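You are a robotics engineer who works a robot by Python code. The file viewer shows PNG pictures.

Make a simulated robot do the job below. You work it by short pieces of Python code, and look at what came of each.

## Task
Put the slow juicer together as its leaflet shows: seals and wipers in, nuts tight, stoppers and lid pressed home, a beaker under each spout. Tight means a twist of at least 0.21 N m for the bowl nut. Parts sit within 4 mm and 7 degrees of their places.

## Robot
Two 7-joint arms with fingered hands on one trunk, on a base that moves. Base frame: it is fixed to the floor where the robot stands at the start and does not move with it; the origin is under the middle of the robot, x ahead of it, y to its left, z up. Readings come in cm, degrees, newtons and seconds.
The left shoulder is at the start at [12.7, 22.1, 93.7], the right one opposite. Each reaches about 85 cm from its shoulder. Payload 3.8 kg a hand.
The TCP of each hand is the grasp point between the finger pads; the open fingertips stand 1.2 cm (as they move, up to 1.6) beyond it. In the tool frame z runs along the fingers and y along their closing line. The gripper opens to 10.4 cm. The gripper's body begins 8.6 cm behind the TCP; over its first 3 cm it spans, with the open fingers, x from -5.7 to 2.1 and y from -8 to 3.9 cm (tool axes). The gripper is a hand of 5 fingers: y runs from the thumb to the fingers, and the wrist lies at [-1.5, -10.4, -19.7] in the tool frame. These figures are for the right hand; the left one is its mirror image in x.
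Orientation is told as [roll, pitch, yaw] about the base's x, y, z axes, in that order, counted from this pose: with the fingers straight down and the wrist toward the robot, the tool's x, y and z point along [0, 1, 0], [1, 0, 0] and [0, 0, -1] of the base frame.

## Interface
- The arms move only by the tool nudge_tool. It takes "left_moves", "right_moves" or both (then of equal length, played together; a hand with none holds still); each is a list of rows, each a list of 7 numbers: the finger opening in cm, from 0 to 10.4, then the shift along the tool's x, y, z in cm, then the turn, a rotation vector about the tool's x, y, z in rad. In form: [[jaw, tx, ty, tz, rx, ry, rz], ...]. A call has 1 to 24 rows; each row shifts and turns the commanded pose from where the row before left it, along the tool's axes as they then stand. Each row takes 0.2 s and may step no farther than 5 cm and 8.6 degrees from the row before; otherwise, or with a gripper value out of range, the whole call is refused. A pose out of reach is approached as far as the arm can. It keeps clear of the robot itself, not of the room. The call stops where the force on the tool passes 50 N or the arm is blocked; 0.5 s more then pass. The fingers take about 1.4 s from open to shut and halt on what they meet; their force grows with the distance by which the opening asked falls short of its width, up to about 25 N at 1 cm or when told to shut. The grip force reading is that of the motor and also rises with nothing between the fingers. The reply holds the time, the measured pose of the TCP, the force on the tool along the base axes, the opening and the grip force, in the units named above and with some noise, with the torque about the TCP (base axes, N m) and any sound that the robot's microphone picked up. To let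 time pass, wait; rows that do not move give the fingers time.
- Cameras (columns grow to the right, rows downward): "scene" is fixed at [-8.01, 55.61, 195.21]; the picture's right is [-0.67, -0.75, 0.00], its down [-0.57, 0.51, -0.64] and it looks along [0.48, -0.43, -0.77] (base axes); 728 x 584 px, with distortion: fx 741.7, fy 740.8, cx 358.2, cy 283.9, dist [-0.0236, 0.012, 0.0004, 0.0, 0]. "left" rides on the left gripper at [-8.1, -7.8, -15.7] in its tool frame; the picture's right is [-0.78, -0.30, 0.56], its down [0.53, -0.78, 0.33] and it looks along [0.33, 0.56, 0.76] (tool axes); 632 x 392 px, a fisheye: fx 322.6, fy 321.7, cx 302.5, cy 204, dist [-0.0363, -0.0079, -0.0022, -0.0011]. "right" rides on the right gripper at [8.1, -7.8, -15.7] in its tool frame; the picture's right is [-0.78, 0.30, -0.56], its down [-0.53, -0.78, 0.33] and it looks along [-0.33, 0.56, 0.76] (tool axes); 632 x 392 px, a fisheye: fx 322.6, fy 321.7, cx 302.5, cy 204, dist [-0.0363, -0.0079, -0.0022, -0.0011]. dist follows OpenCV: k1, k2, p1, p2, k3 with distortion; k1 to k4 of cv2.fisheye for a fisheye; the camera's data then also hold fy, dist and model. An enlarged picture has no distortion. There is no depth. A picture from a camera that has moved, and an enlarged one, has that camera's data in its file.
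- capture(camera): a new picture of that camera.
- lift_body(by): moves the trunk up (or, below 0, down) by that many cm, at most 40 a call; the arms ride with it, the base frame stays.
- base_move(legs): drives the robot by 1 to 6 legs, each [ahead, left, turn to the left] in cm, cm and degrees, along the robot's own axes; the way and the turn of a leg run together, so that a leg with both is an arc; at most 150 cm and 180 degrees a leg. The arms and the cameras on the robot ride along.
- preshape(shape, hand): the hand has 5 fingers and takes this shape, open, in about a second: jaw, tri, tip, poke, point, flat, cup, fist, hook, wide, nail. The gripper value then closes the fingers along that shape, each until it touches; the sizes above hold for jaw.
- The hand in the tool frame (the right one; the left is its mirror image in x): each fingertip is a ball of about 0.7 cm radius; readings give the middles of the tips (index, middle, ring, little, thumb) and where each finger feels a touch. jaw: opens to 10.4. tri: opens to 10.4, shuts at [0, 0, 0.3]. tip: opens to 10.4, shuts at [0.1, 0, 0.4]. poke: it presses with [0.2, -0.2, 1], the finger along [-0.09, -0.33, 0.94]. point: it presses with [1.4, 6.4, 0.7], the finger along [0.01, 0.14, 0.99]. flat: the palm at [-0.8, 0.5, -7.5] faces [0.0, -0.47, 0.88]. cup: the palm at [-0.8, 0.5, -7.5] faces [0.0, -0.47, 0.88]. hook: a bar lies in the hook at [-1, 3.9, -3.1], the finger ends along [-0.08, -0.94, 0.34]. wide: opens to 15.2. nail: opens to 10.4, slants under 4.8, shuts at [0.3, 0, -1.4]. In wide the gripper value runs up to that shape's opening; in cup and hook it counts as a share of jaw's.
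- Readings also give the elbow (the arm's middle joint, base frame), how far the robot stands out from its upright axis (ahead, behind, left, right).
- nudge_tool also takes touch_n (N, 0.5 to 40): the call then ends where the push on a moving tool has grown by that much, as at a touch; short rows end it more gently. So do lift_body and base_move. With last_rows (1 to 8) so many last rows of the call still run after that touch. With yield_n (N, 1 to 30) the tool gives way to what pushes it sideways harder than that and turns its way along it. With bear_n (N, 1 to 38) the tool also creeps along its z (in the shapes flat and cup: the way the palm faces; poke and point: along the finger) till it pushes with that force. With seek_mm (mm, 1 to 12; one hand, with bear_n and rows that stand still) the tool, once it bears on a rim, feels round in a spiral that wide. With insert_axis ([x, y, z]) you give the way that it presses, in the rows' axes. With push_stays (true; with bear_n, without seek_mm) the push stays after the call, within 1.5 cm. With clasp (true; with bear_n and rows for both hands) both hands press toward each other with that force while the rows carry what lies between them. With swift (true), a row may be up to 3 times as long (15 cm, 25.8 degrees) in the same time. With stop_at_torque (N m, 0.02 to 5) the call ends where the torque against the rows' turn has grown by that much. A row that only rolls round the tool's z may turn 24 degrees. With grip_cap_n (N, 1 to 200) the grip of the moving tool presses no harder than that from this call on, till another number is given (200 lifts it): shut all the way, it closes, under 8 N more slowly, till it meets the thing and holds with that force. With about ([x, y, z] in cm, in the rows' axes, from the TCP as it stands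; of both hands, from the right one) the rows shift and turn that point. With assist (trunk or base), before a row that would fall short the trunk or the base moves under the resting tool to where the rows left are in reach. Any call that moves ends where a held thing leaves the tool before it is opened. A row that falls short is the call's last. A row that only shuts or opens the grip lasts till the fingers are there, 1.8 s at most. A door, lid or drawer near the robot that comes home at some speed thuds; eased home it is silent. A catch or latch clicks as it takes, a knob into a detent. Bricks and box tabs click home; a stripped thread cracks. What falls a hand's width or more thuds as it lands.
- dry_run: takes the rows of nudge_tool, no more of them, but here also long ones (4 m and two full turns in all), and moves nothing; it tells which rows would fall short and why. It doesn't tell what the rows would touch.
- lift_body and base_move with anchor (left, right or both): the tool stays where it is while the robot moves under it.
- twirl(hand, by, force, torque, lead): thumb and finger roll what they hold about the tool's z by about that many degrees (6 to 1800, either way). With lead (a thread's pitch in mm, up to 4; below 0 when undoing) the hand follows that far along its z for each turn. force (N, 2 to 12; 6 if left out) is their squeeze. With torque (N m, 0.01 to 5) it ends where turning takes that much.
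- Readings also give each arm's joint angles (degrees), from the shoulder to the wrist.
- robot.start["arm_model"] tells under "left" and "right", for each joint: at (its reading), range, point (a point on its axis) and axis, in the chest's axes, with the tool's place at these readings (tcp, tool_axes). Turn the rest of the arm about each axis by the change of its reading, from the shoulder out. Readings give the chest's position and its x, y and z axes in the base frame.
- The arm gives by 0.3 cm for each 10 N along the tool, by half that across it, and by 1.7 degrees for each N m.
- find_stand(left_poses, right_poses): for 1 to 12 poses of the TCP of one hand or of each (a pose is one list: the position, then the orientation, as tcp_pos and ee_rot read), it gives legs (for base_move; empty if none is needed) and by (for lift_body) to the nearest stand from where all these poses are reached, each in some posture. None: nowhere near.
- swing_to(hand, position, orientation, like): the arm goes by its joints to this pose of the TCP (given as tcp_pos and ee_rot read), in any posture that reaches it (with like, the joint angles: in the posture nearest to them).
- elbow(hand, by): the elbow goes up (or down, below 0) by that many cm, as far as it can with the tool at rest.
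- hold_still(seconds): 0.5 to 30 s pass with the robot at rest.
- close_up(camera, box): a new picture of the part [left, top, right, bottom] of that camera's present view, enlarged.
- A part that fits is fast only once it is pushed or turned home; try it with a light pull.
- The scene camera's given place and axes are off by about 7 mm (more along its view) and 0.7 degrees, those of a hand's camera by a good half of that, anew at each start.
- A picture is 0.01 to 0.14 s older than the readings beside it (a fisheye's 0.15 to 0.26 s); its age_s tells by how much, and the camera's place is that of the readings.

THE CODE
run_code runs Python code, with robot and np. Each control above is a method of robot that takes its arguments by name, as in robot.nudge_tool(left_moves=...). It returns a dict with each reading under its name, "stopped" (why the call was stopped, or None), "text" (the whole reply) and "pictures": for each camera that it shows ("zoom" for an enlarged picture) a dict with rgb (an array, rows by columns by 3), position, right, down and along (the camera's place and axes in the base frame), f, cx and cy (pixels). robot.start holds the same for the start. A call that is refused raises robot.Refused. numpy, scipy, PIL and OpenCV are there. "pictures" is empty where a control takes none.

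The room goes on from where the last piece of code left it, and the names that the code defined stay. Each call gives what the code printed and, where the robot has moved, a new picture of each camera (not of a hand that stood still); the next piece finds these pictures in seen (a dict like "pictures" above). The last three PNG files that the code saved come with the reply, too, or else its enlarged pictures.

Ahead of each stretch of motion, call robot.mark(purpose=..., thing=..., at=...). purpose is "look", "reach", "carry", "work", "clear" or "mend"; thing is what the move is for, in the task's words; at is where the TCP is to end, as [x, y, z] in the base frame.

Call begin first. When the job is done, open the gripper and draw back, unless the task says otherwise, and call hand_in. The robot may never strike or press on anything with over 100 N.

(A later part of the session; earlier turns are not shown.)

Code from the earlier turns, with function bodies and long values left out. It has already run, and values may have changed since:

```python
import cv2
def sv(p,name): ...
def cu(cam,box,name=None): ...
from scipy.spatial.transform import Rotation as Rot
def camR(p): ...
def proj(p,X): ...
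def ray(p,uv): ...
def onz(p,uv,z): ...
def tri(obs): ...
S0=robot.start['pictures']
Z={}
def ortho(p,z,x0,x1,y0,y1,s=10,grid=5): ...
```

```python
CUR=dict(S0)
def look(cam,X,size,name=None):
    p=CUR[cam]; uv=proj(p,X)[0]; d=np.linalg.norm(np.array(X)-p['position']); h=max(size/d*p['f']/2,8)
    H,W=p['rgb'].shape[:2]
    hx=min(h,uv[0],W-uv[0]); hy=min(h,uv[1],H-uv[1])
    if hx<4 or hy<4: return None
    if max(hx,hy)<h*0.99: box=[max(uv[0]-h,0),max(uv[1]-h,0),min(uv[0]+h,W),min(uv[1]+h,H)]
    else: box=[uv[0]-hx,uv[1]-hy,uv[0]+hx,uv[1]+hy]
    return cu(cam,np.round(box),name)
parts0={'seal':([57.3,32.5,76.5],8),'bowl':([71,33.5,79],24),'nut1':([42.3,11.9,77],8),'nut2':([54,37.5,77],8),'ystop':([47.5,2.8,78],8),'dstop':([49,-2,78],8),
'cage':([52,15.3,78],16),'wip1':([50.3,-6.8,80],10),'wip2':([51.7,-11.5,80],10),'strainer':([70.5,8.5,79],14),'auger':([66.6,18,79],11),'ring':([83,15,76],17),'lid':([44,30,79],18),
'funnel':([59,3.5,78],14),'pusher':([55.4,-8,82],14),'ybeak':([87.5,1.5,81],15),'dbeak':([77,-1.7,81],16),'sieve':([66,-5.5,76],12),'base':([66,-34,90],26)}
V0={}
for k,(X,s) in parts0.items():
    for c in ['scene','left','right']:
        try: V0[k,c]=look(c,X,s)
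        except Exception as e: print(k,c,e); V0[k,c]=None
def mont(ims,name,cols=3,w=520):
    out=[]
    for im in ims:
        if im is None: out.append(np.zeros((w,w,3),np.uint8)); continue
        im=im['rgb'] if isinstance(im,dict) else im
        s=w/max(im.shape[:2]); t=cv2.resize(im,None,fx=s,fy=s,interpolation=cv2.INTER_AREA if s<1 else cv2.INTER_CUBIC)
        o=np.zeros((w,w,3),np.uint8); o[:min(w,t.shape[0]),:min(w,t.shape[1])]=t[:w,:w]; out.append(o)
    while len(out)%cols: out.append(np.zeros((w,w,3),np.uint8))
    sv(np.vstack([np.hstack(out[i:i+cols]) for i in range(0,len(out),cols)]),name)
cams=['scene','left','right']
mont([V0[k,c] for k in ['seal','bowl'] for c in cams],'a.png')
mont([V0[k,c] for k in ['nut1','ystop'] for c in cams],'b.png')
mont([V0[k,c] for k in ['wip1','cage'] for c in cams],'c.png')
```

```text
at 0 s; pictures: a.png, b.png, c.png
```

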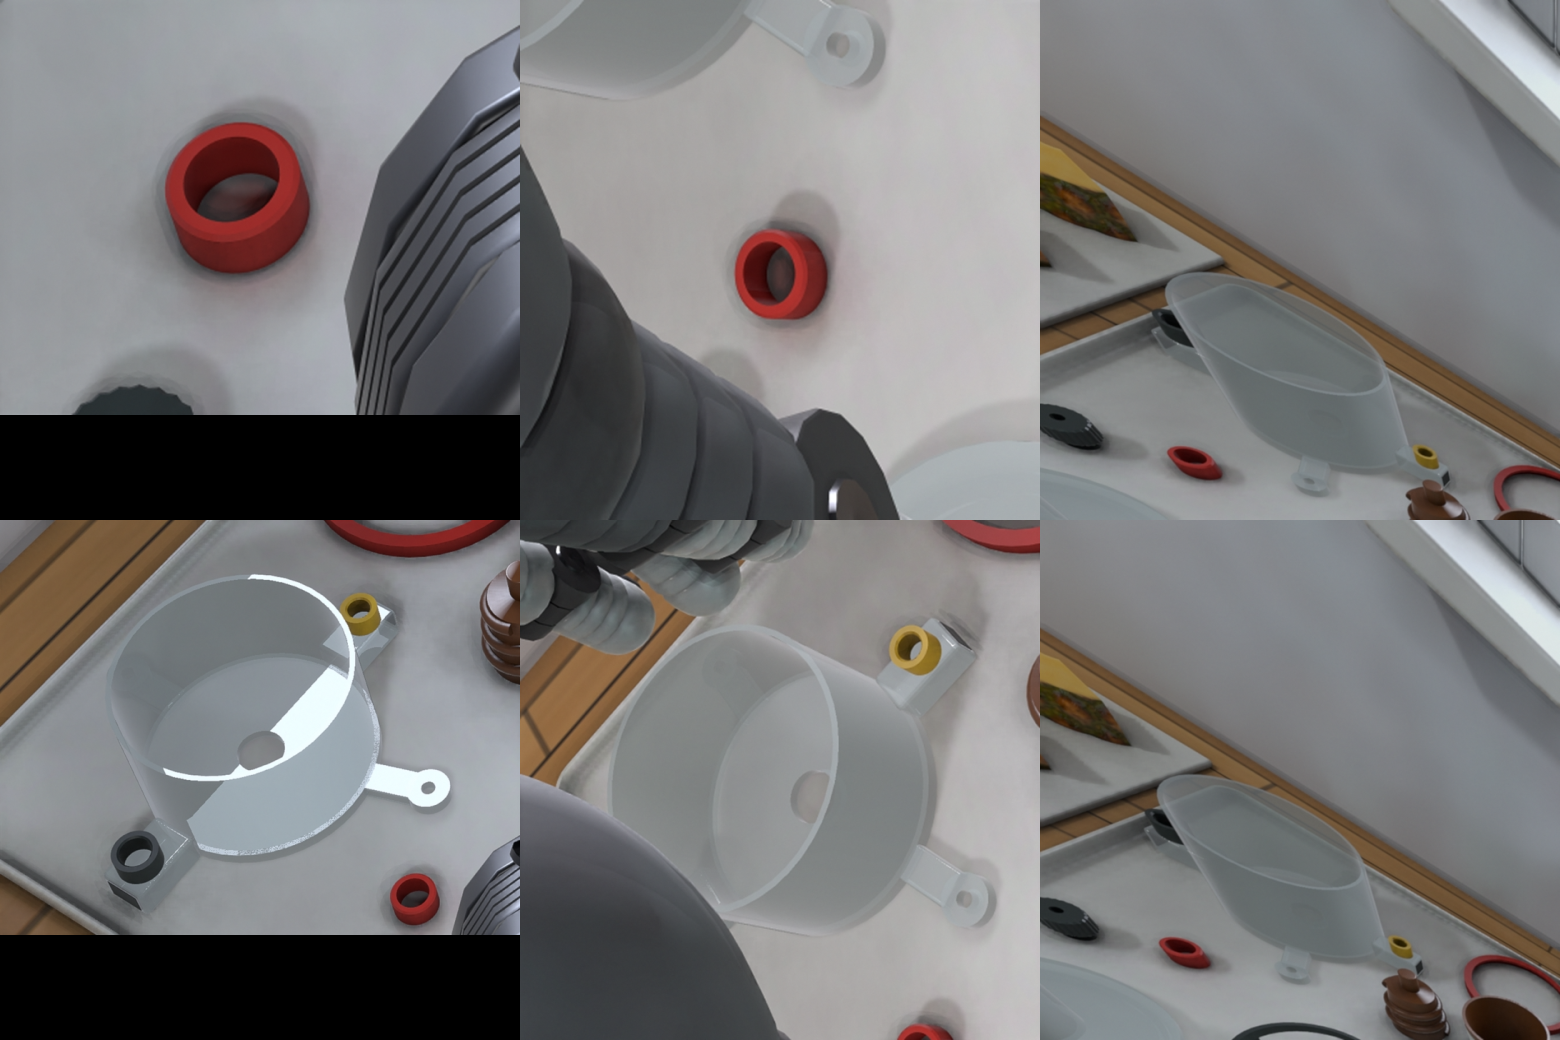

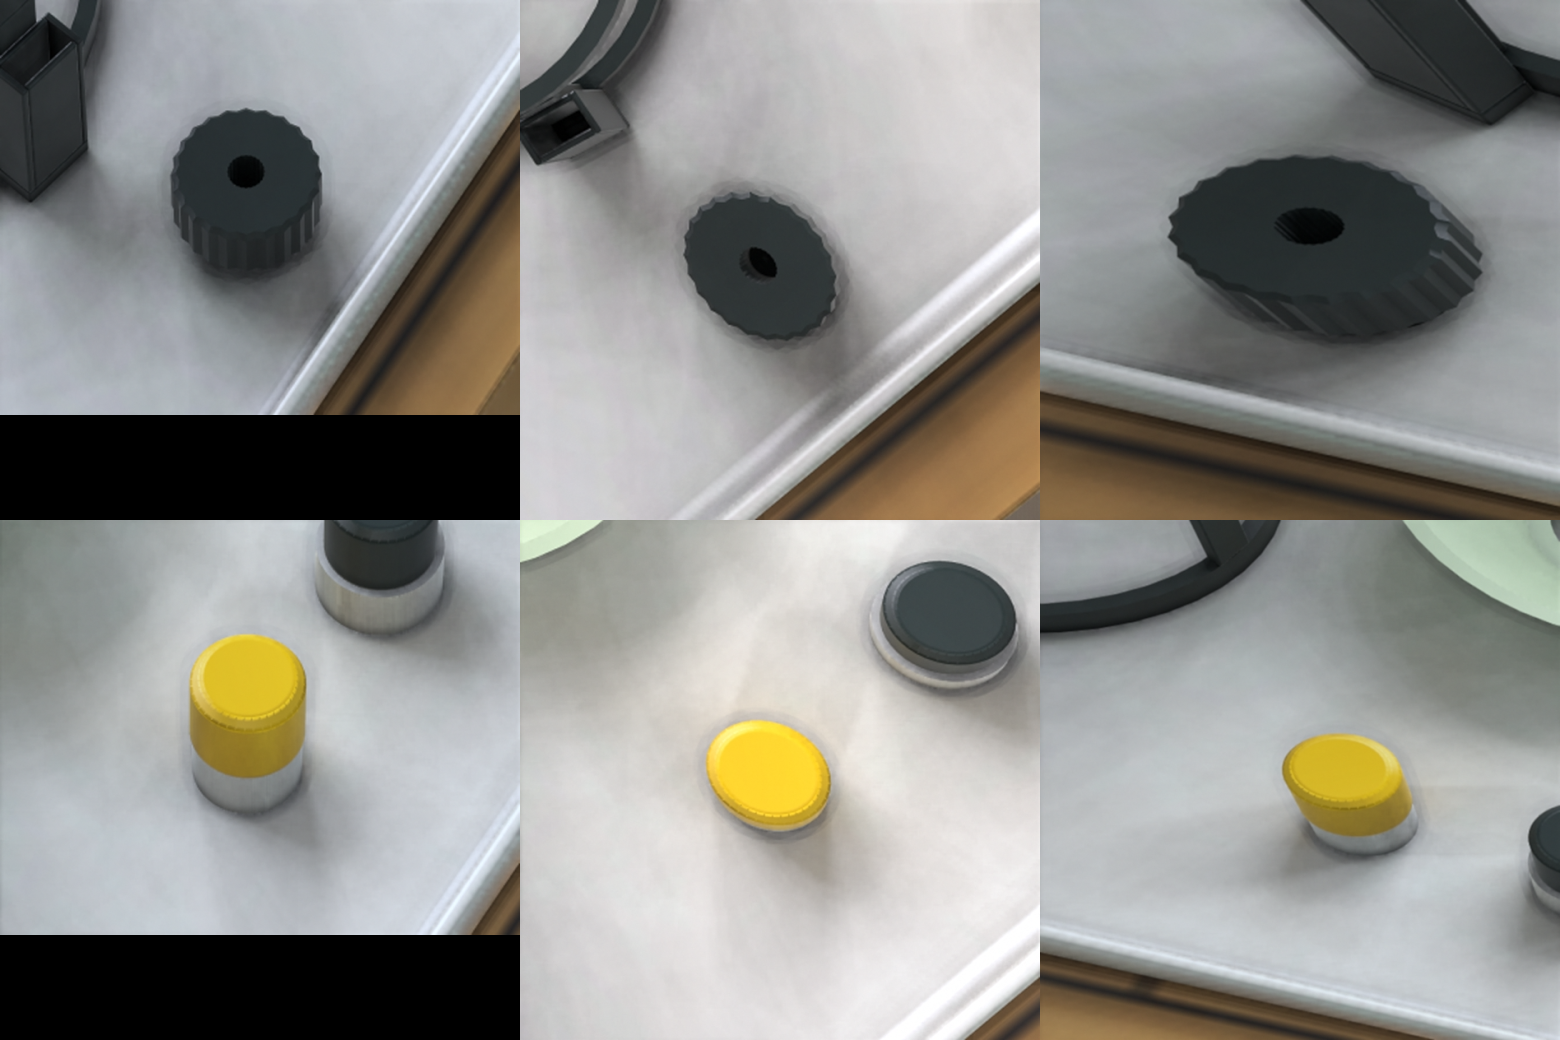

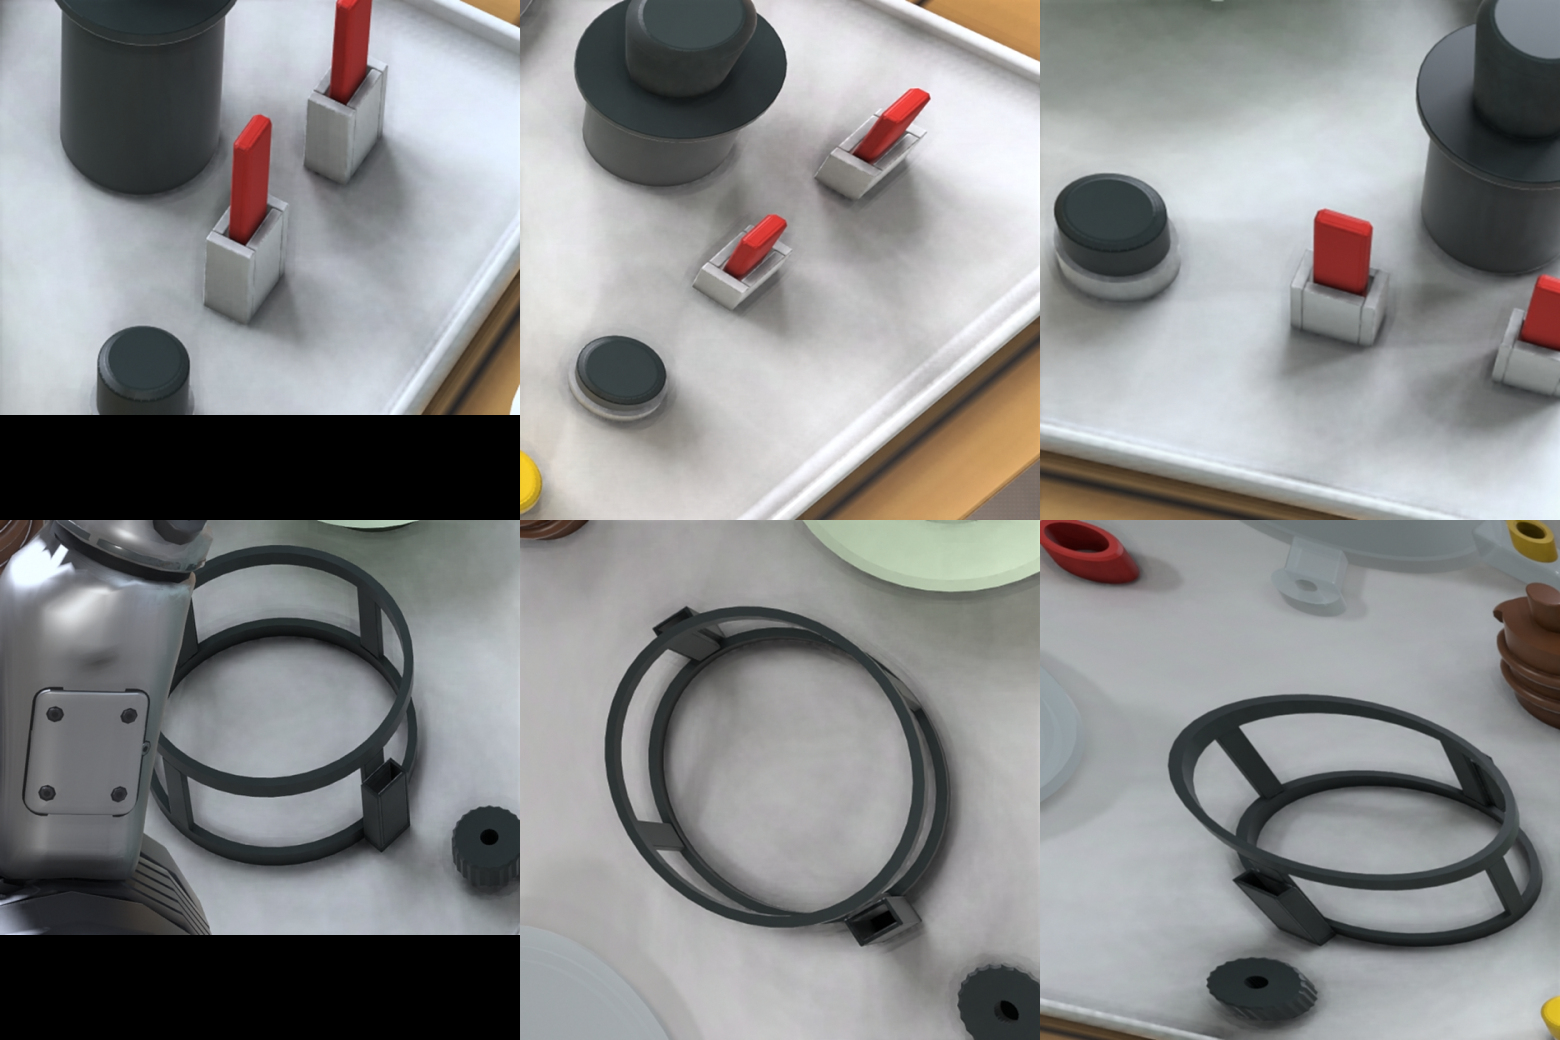

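```python
print(camR(V0['seal','left'])-camR(S0['left']), V0['seal','left']['f'])
mont([V0[k,c] for k in ['strainer','auger'] for c in cams],'a.png')
mont([V0[k,c] for k in ['ring','funnel'] for c in cams],'b.png')
mont([V0[k,c] for k in ['pusher','sieve'] for c in cams],'c.png')
```

```text
[[0. 0. 0.]
 [0. 0. 0.]
 [0. 0. 0.]] 2357.6
at 0 s; pictures: a.png, b.png, c.png
```

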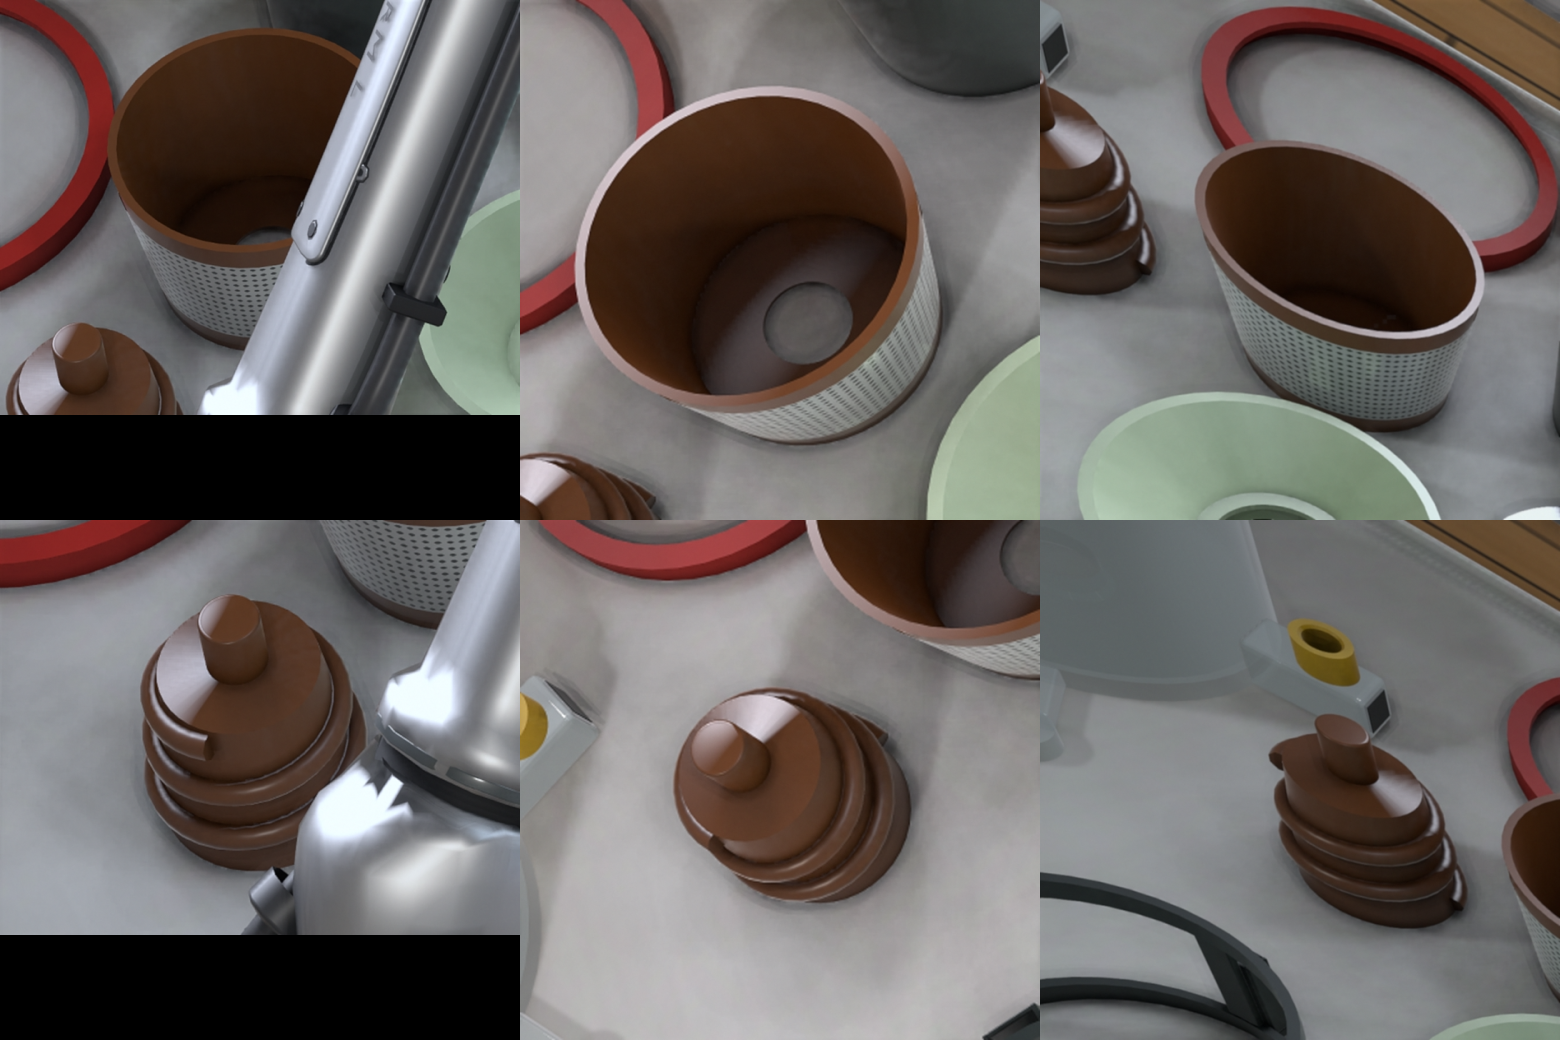

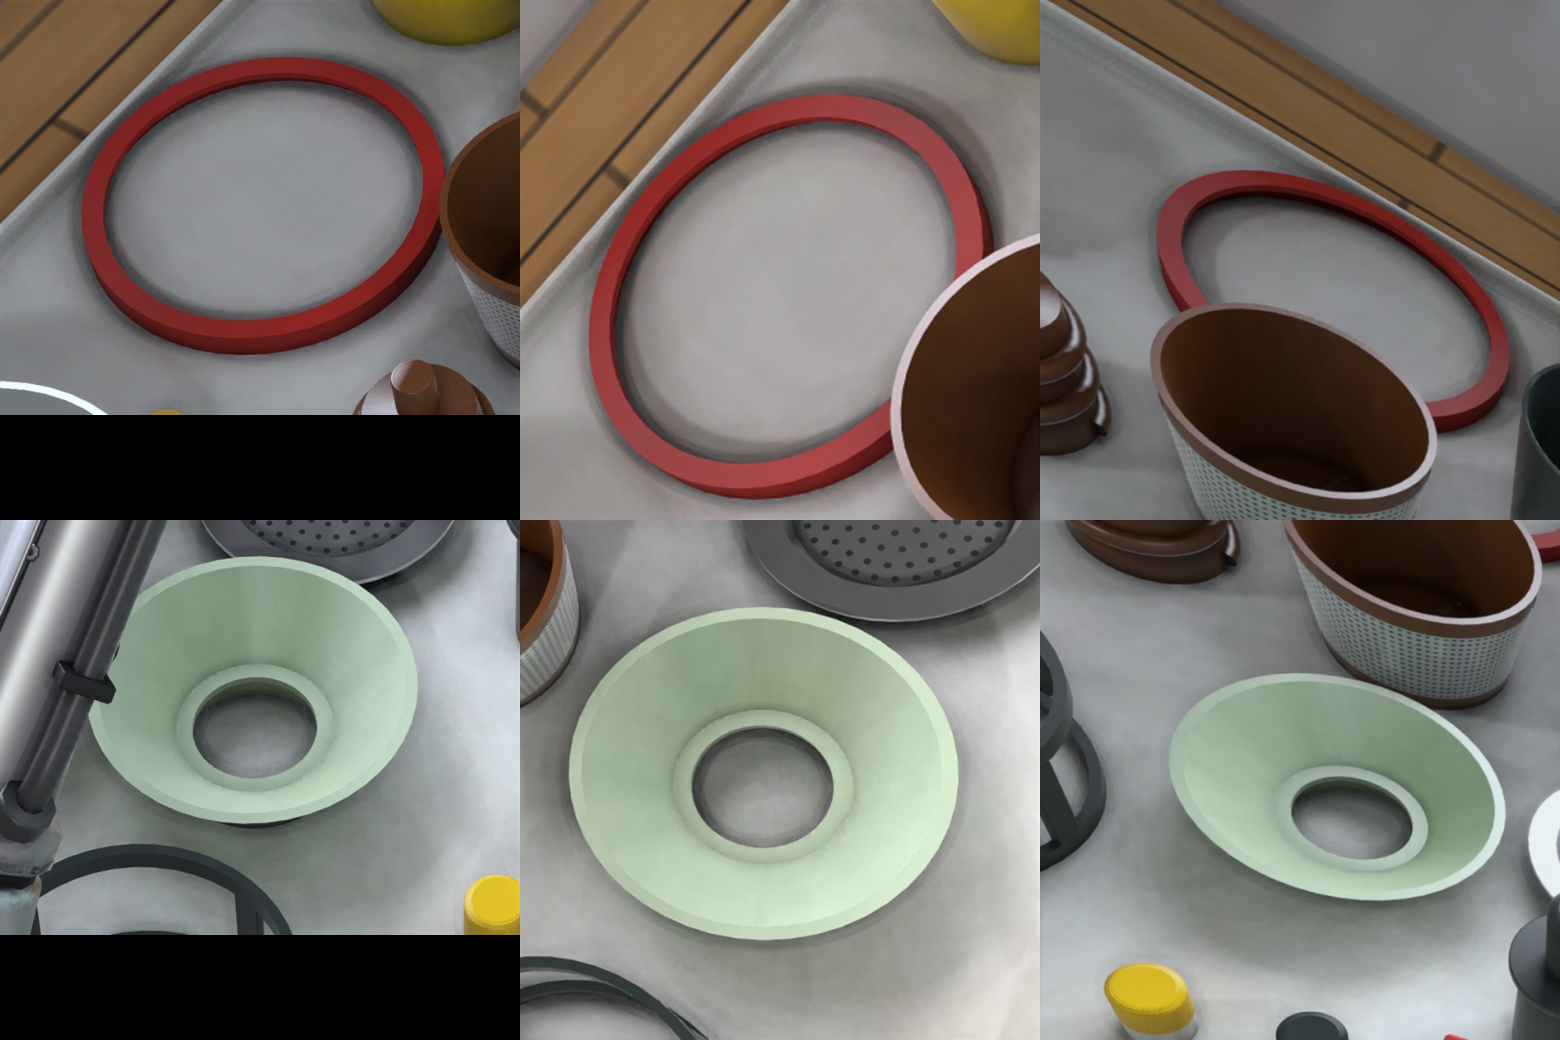

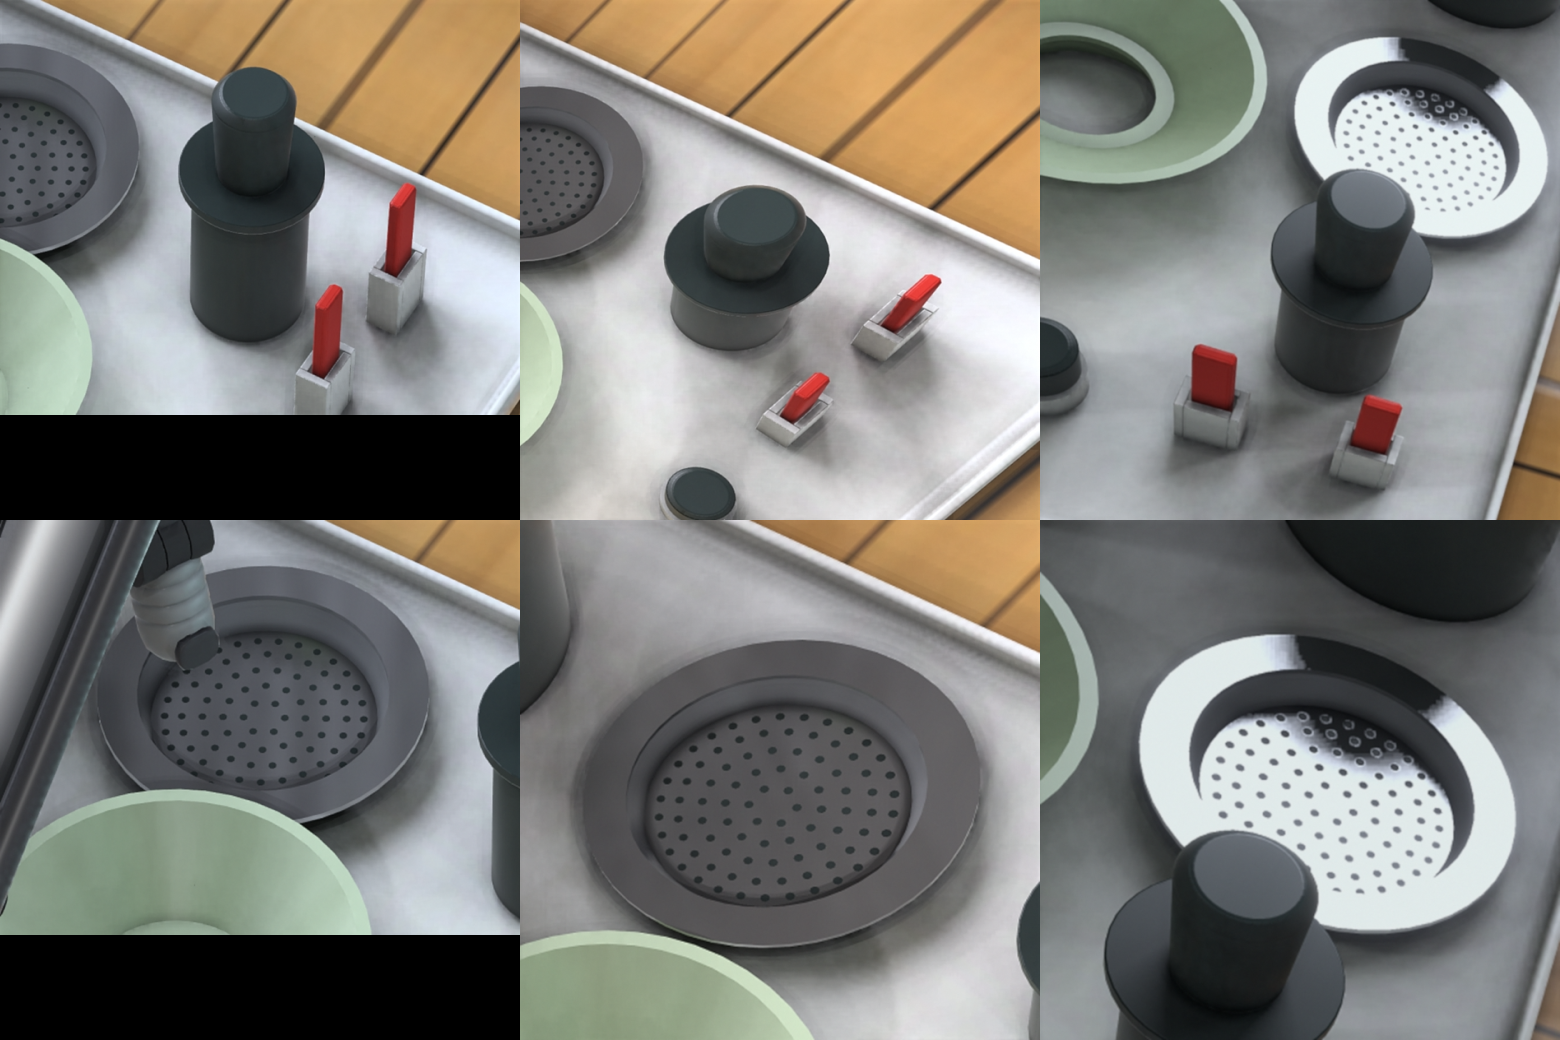

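```python
# leaflet corners
pl=cu('scene',[220,15,405,205]); pr=cu('right',[215,0,435,155]); pll=Z['l_base']
TR=tri([(pl,(458,22)),(pr,(576,290)),(pll,(204,147))]); print(TR)
BR=tri([(pl,(619,361)),(pr,(388,546)),(pll,(291,379))]); print(BR)
BL=tri([(pr,(35,360)),(pll,(84,594))]); print(BL)
TR,BR,BL=TR[0],BR[0],BL[0]
LT={'scene':[],'right':[]}
for x in range(220,400,80):
    for y in range(15,200,65): LT['scene'].append(cu('scene',[x,y,x+105,y+85]))
for x in range(215,430,45):
    for y in range(0,150,45): LT['right'].append(cu('right',[x,y,x+60,y+60]))
def flat(tiles,s=45,u0=-0.02,u1=1.02,v0=-0.02,v1=1.02):
    eu=BR-BL; ev=TR-BR; W=np.linalg.norm(eu); H=np.linalg.norm(ev)
    us=np.arange(u0,u1,1/(W*s)); vs=np.arange(v1,v0,-1/(H*s)); U,V=np.meshgrid(us,vs)
    P=BL+U.ravel()[:,None]*eu+V.ravel()[:,None]*ev
    acc=np.zeros(U.shape+(3,)); best=np.zeros(U.shape)
    for p in tiles:
        uv=proj(p,P).astype(np.float32).reshape(U.shape+(2,)); h,w=p['rgb'].shape[:2]
        m=np.minimum(np.minimum(uv[...,0],w-1-uv[...,0]),np.minimum(uv[...,1],h-1-uv[...,1]))
        im=cv2.remap(p['rgb'],uv[...,0],uv[...,1],cv2.INTER_CUBIC); k=m>best; acc[k]=im[k]; best[k]=m[k]
    return np.clip(acc*1.5,0,255).astype(np.uint8)
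sv(flat(LT['scene']),'a.png'); sv(flat(LT['right']),'b.png'); print(np.linalg.norm(BR-BL),np.linalg.norm(TR-BR),(BR-BL)@(TR-BR))
```

```text
(array([111.17, -46.31, 102.1 ]), array([0.09, 0.07, 0.14]))
(array([ 96.32, -50.66,  75.82]), array([0.41, 0.07, 0.41]))
(array([84.34, -9.83, 76.18]), array([0.14, 0.14]))
42.549898098604885 30.502875281368624 -9.268043387577931
at 0 s; pictures: a.png, b.png
```

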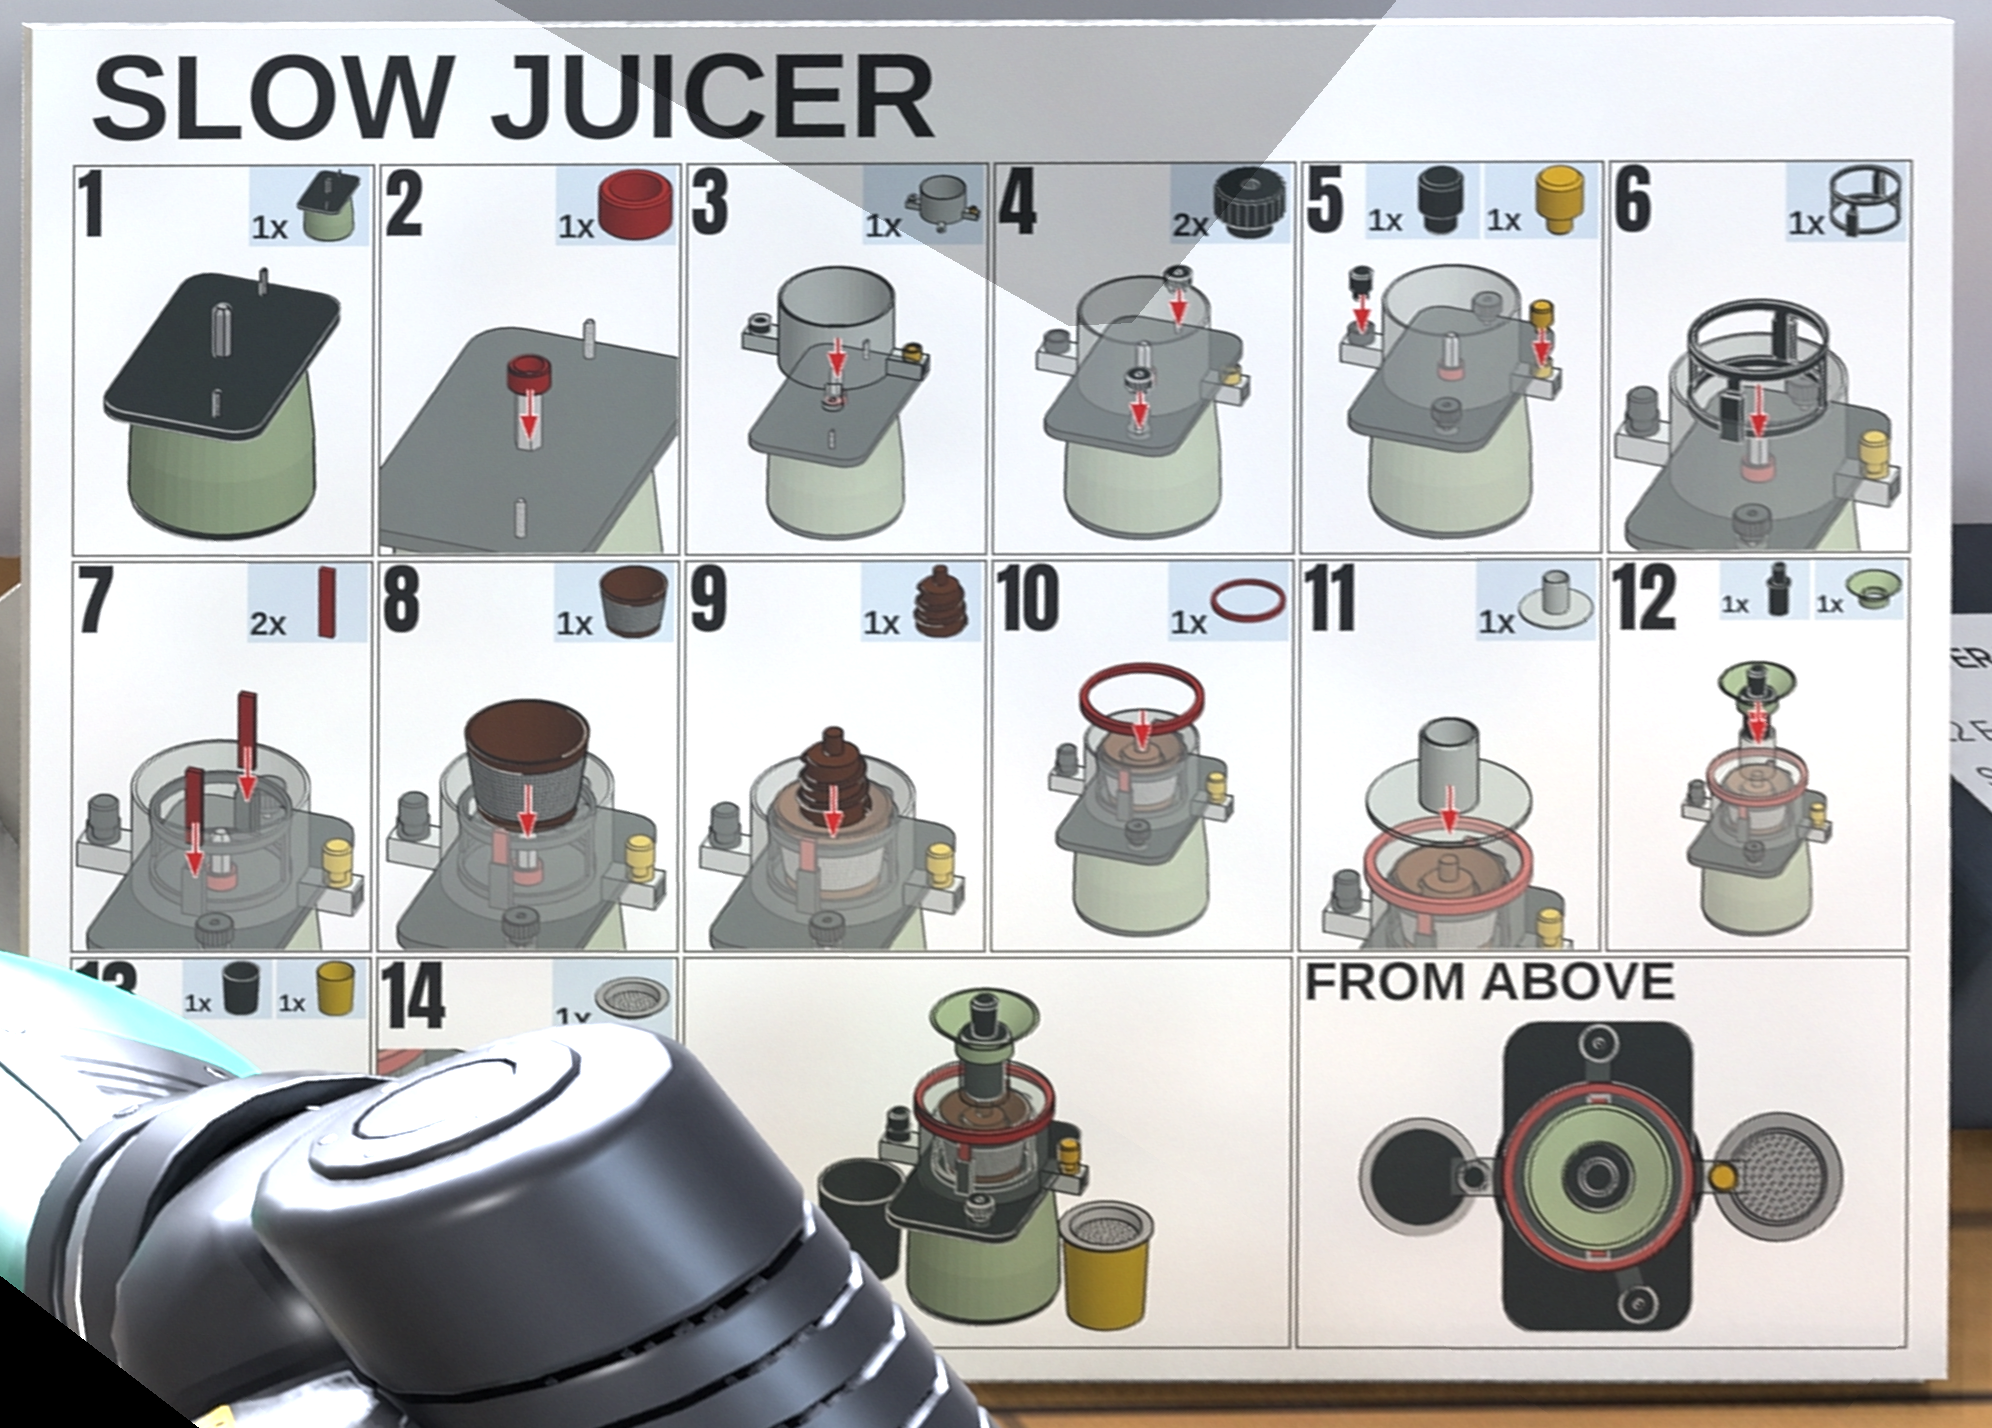

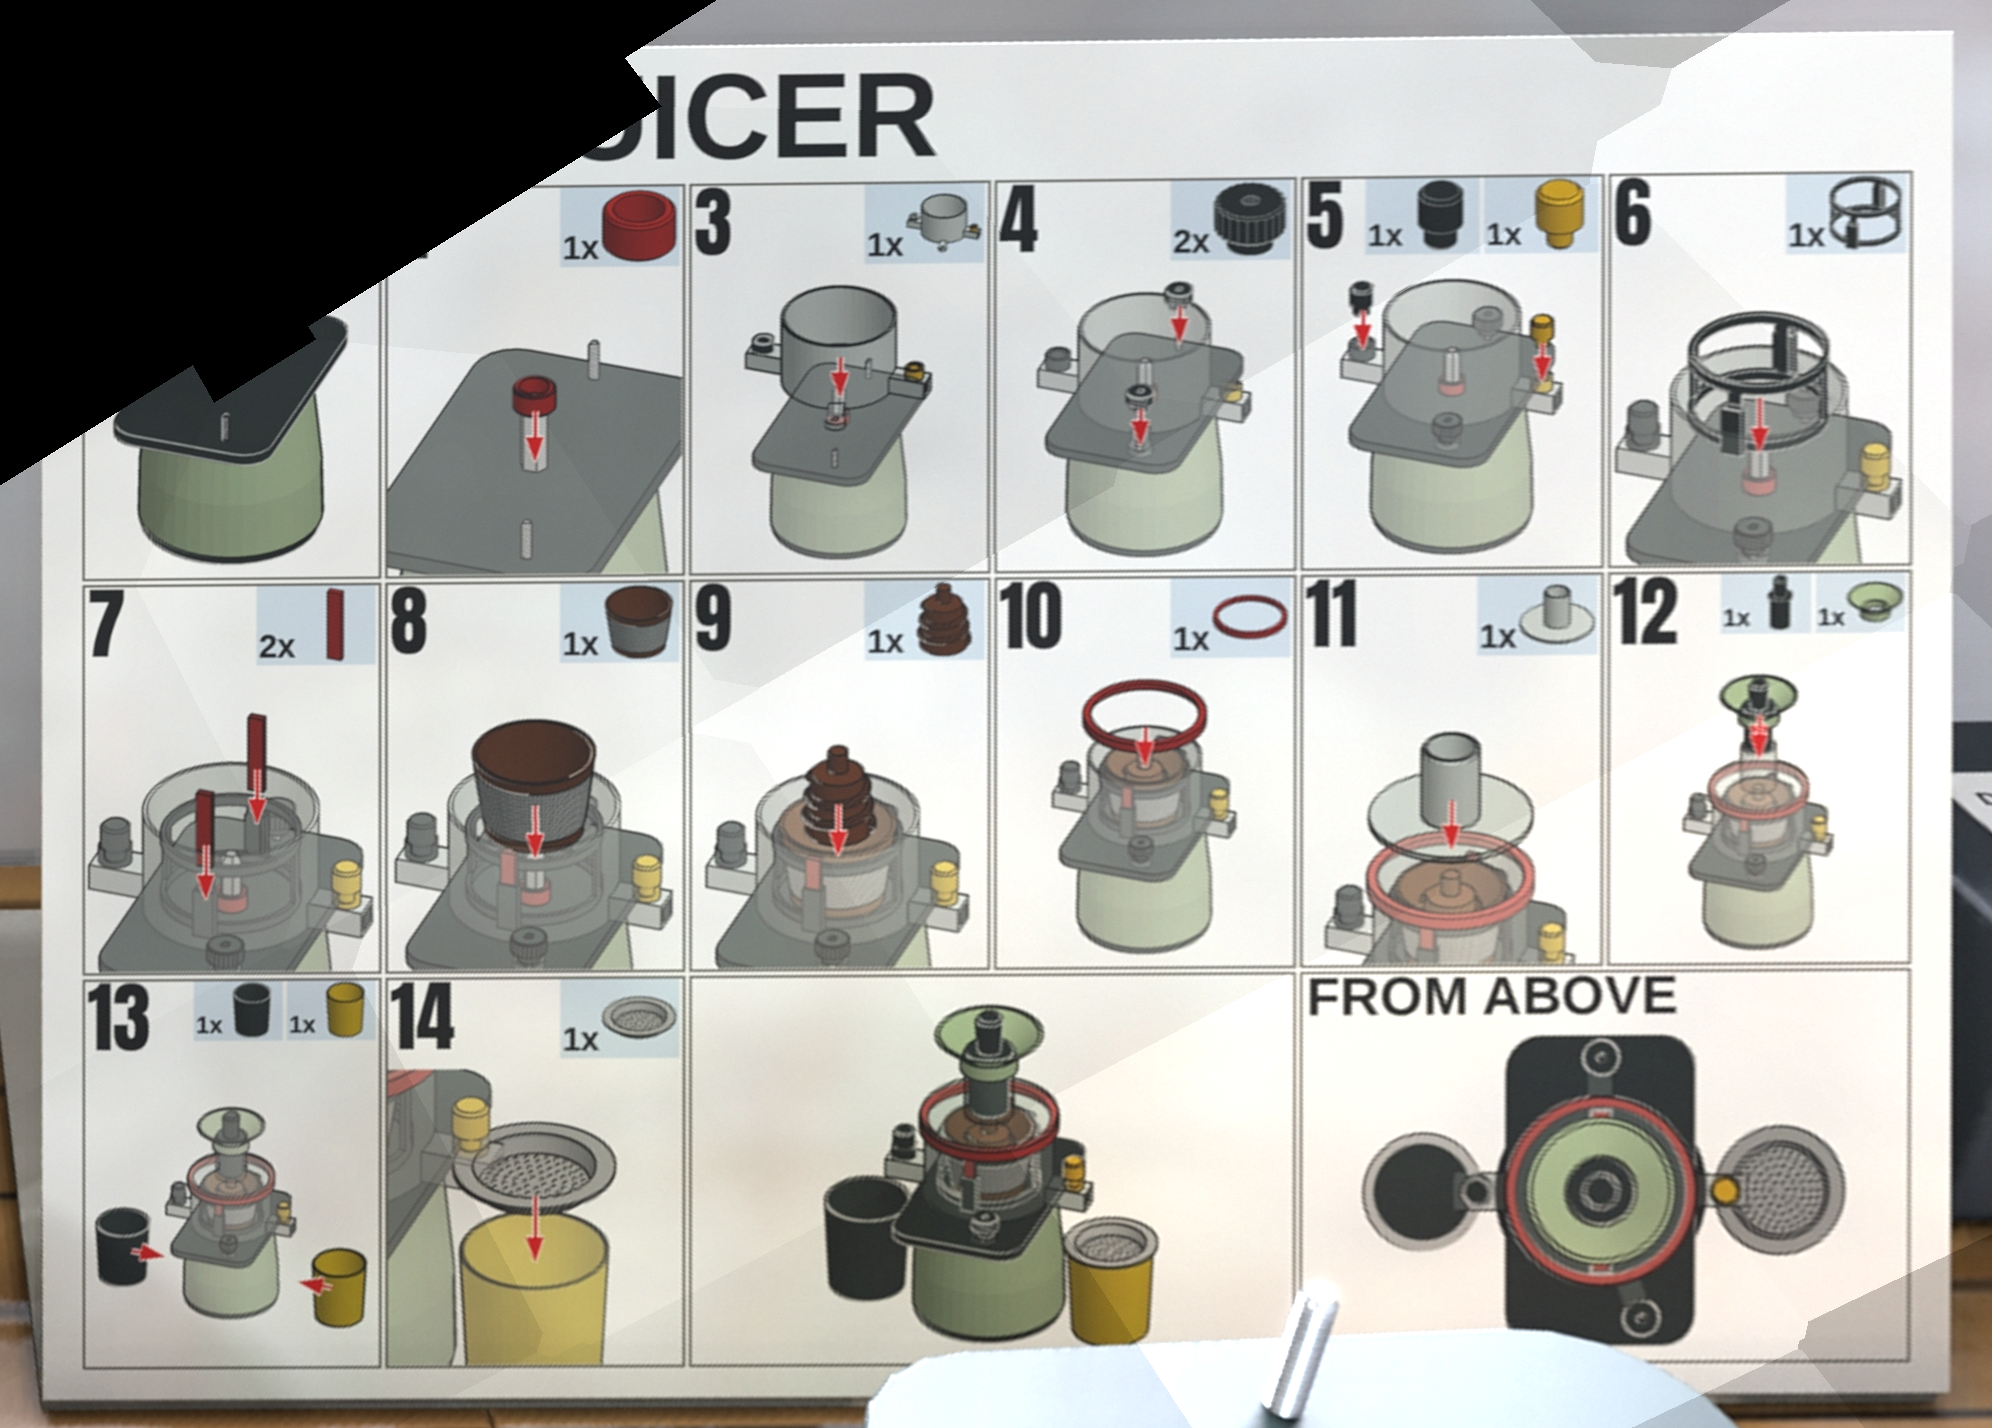

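```python
AM=robot.start['arm_model']; ST=dict(robot.start)
R0=np.array([[0,1,0],[1,0,0],[0,0,-1.]]).T
def RM(rpy): return Rot.from_euler('xyz',rpy,degrees=True).as_matrix()@R0
def RPY(R): return Rot.from_matrix(R@R0.T).as_euler('xyz',degrees=True)
def rodr(a,t):
    K=np.array([[0,-a[2],a[1]],[a[2],0,-a[0]],[-a[1],a[0],0]]); return np.eye(3)+np.sin(t)*K+(1-np.cos(t))*K@K
ARM={h:dict(at=np.array(AM[h]['at']),rng=np.array(AM[h]['range']),pt=np.array(AM[h]['point']),ax=np.array([np.array(a)/np.linalg.norm(a) for a in AM[h]['axis']]),tcp=np.array(AM[h]['tcp']),R=Rot.from_matrix(np.array(AM[h]['tool_axes']).T).as_matrix()) for h in ['left','right']}
def fk(h,q):
    A=ARM[h]; R=np.eye(3); t=np.zeros(3); pts=[]; axs=[]
    for i in range(7):
        pts.append(R@A['pt'][i]+t); axs.append(R@A['ax'][i])
        Ri=rodr(A['ax'][i],np.radians(q[i]-A['at'][i])); t=R@(A['pt'][i]-Ri@A['pt'][i])+t; R=R@Ri
    return R@A['tcp']+t,R@A['R'],np.array(pts),np.array(axs)
def chest(st=None):
    st=st or ST; return np.array(st['chest position']),np.array(st['chest axes']).T
def ik(h,P,R,ch,q0=None,it=60,center=0.0):
    A=ARM[h]; cp,cR=ch; Pt=cR.T@(np.array(P)-cp); Rt=cR.T@R
    q=np.array(A['at'] if q0 is None else q0,float); lo,hi=A['rng'][:,0],A['rng'][:,1]
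    for k in range(it):
        p,Rr,pts,axs=fk(h,q); e=np.r_[Pt-p,20*Rot.from_matrix(Rt@Rr.T).as_rotvec()]
        J=np.vstack([np.cross(axs,p-pts).T,20*axs.T])
        m=np.minimum(q-lo,hi-q); g=np.where(q-lo<hi-q,1,-1)*np.maximum(0,25-m)*0.004*center
        W=np.ones(7)
        for rep in range(2):
            Jw=J*W; Ji=Jw.T@np.linalg.inv(Jw@Jw.T+1.0*np.eye(6)); dq=Ji@e+(np.eye(7)-Ji@Jw)@(g*W)
            bad=((q<=lo+1e-6)&(dq<0))|((q>=hi-1e-6)&(dq>0))
            if not bad.any(): break
            W[bad]=0
        dq*=min(1,0.3/max(np.abs(dq).max(),1e-9)); q=np.clip(q+np.degrees(dq),lo,hi)
        if np.linalg.norm(e)<0.02 and (center==0 or k>25): break
    return q,np.linalg.norm(e),np.minimum(q-lo,hi-q).min(),cp+cR@pts[3]
def chest_at(x,y,hd,dz=0,tilt=24.54,fx=9.28):
    Rz=Rot.from_euler('z',hd,degrees=True).as_matrix(); return np.array([x,y,95.29+dz])+Rz@np.array([fx,0,0]),Rz@Rot.from_euler('y',tilt,degrees=True).as_matrix()
for h in ['left','right']:
    print(ik(h,ST[h+'_tcp_pos'],RM(ST[h+'_ee_rot']),chest()))
    for P,yaw in [([57.3,32.5,76.5],0),([71,33,82],0),([42,12,77.5],0),([50,-7,82],0),([65.5,-33.4,92],0),([65.5,-33.4,115],0),([65.5,-33.4,92],-45),([65.5,-33.4,115],-45)]:
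        print(h,P,yaw,*ik(h,P,RM([0,0,yaw]),chest(),center=1))
for kw in [dict(right_poses=[[65.5,-33.4,120,0,0,0],[65.5,-33.4,91,0,0,0],[50,-7,82,0,0,15]]),
           dict(left_poses=[[65.5,-33.4,105,0,0,-45],[57.3,32.5,76.5,0,0,0],[71,33,82,0,0,0]]),
           dict(right_poses=[[65.5,-33.4,105,0,0,0],[57.3,32.5,76.5,0,0,45],[71,33,82,0,0,45]])]:
    print(robot.find_stand(**kw)['text'])
```

```text
(array([ 153.13,   34.87,  -66.01,   85.16,   89.29, -115.  ,   50.43]), np.float64(0.0009586475173049602), np.float64(0.0), array([ 31.89,  36.49, 110.51]))
left [57.3, 32.5, 76.5] 0 [109.91  84.11 -80.7  119.95  69.   -64.78  40.23] 0.00021849054758318865 24.0487240072694 [18.62 50.77 93.66]
left [71, 33, 82] 0 [115.47  58.71 -78.1   83.99  73.22 -69.17  26.41] 2.3319779345183164e-14 45.82571031569658 [30.34 45.47 94.56]
left [42, 12, 77.5] 0 [126.59  55.83 -89.84 144.    70.4  -91.76  87.62] 2.7286406614742567 0.0 [31.14 44.52 97.59]
left [50, -7, 82] 0 [132.91  16.37 -91.35 112.97  70.98 -90.92  96.65] 0.00019037978686479607 24.076883531276252 [ 40.12  27.41 102.66]
left [65.5, -33.4, 92] 0 [132.66 -23.   -85.12  38.74  66.89 -73.39  72.95] 9.912558721441247 0.0 [ 36.19   7.92 104.23]
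left [65.5, -33.4, 115] 0 [155.07 -15.67 -78.29  22.61  77.32 -89.06  57.8 ] 26.36152503955133 7.333879525900027 [ 31.26   7.94 111.54]
left [65.5, -33.4, 92] -45 [136.51 -23.   -95.2   33.42 100.18 -52.14  20.06] 6.059578672870304 0.0 [ 37.32   7.91 101.24]
left [65.5, -33.4, 115] -45 [148.14 -15.76 -68.63  21.78  86.69 -76.21  13.53] 20.562522877119964 7.236808726456882 [ 32.58   8.09 110.19]
(array([ 36.57, 122.44,  43.71, 109.74, 122.28, -92.66,  39.39]), np.float64(0.00019420910326276437), np.float64(22.34348342650331), array([ 11.17, -45.76, 111.12]))
right [57.3, 32.5, 76.5] 0 [-51.17 147.    80.65 102.81  65.04 -83.57 122.45] 42.882153730093364 0.0 [ 38.8  -35.65  93.82]
right [71, 33, 82] 0 [-48.98 147.    80.45  86.98  66.22 -72.55 111.29] 46.50572185083136 0.0 [ 38.71 -35.65  95.86]
right [42, 12, 77.5] 0 [-48.79 147.    83.92 129.82  72.38 -91.02 123.41] 17.040010148975675 0.0 [ 38.8  -35.65  93.87]
right [50, -7, 82] 0 [-22.1  138.86  64.87 131.14  79.6  -71.14  90.66] 0.004745660933119993 8.143263915964155 [ 30.75 -39.33 109.24]
right [65.5, -33.4, 92] 0 [ -5.35 125.31  39.26  90.97 104.74 -59.14  26.24] 0.0008116242413125372 21.69244654772237 [ 23.86 -44.94 108.51]
right [65.5, -33.4, 115] 0 [-18.03 147.    80.95  39.8   98.15 -94.57   6.44] 0.014270060165450162 0.0 [ 30.69 -35.66 112.56]
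right [65.5, -33.4, 92] -45 [-13.43 133.73  48.15  89.9   86.95 -82.27  78.15] 0.00355305598412684 13.271834578905612 [ 27.63 -41.72 109.73]
right [65.5, -33.4, 115] -45 [ -24.6   147.     94.59   49.86   66.17 -110.2    50.63] 2.1443687095641826 0.0 [ 30.37 -35.69 112.84]
legs: [[7.5, -7.5, 0.0]]
by: 20.0
legs: [[15.0, -22.5, 0.0]]
by: 0.0
legs: [[7.5, 7.5, 0.0], [0.0, 0.0, 30.0]]
by: 0.0
at 0 s; pictures: scene
```

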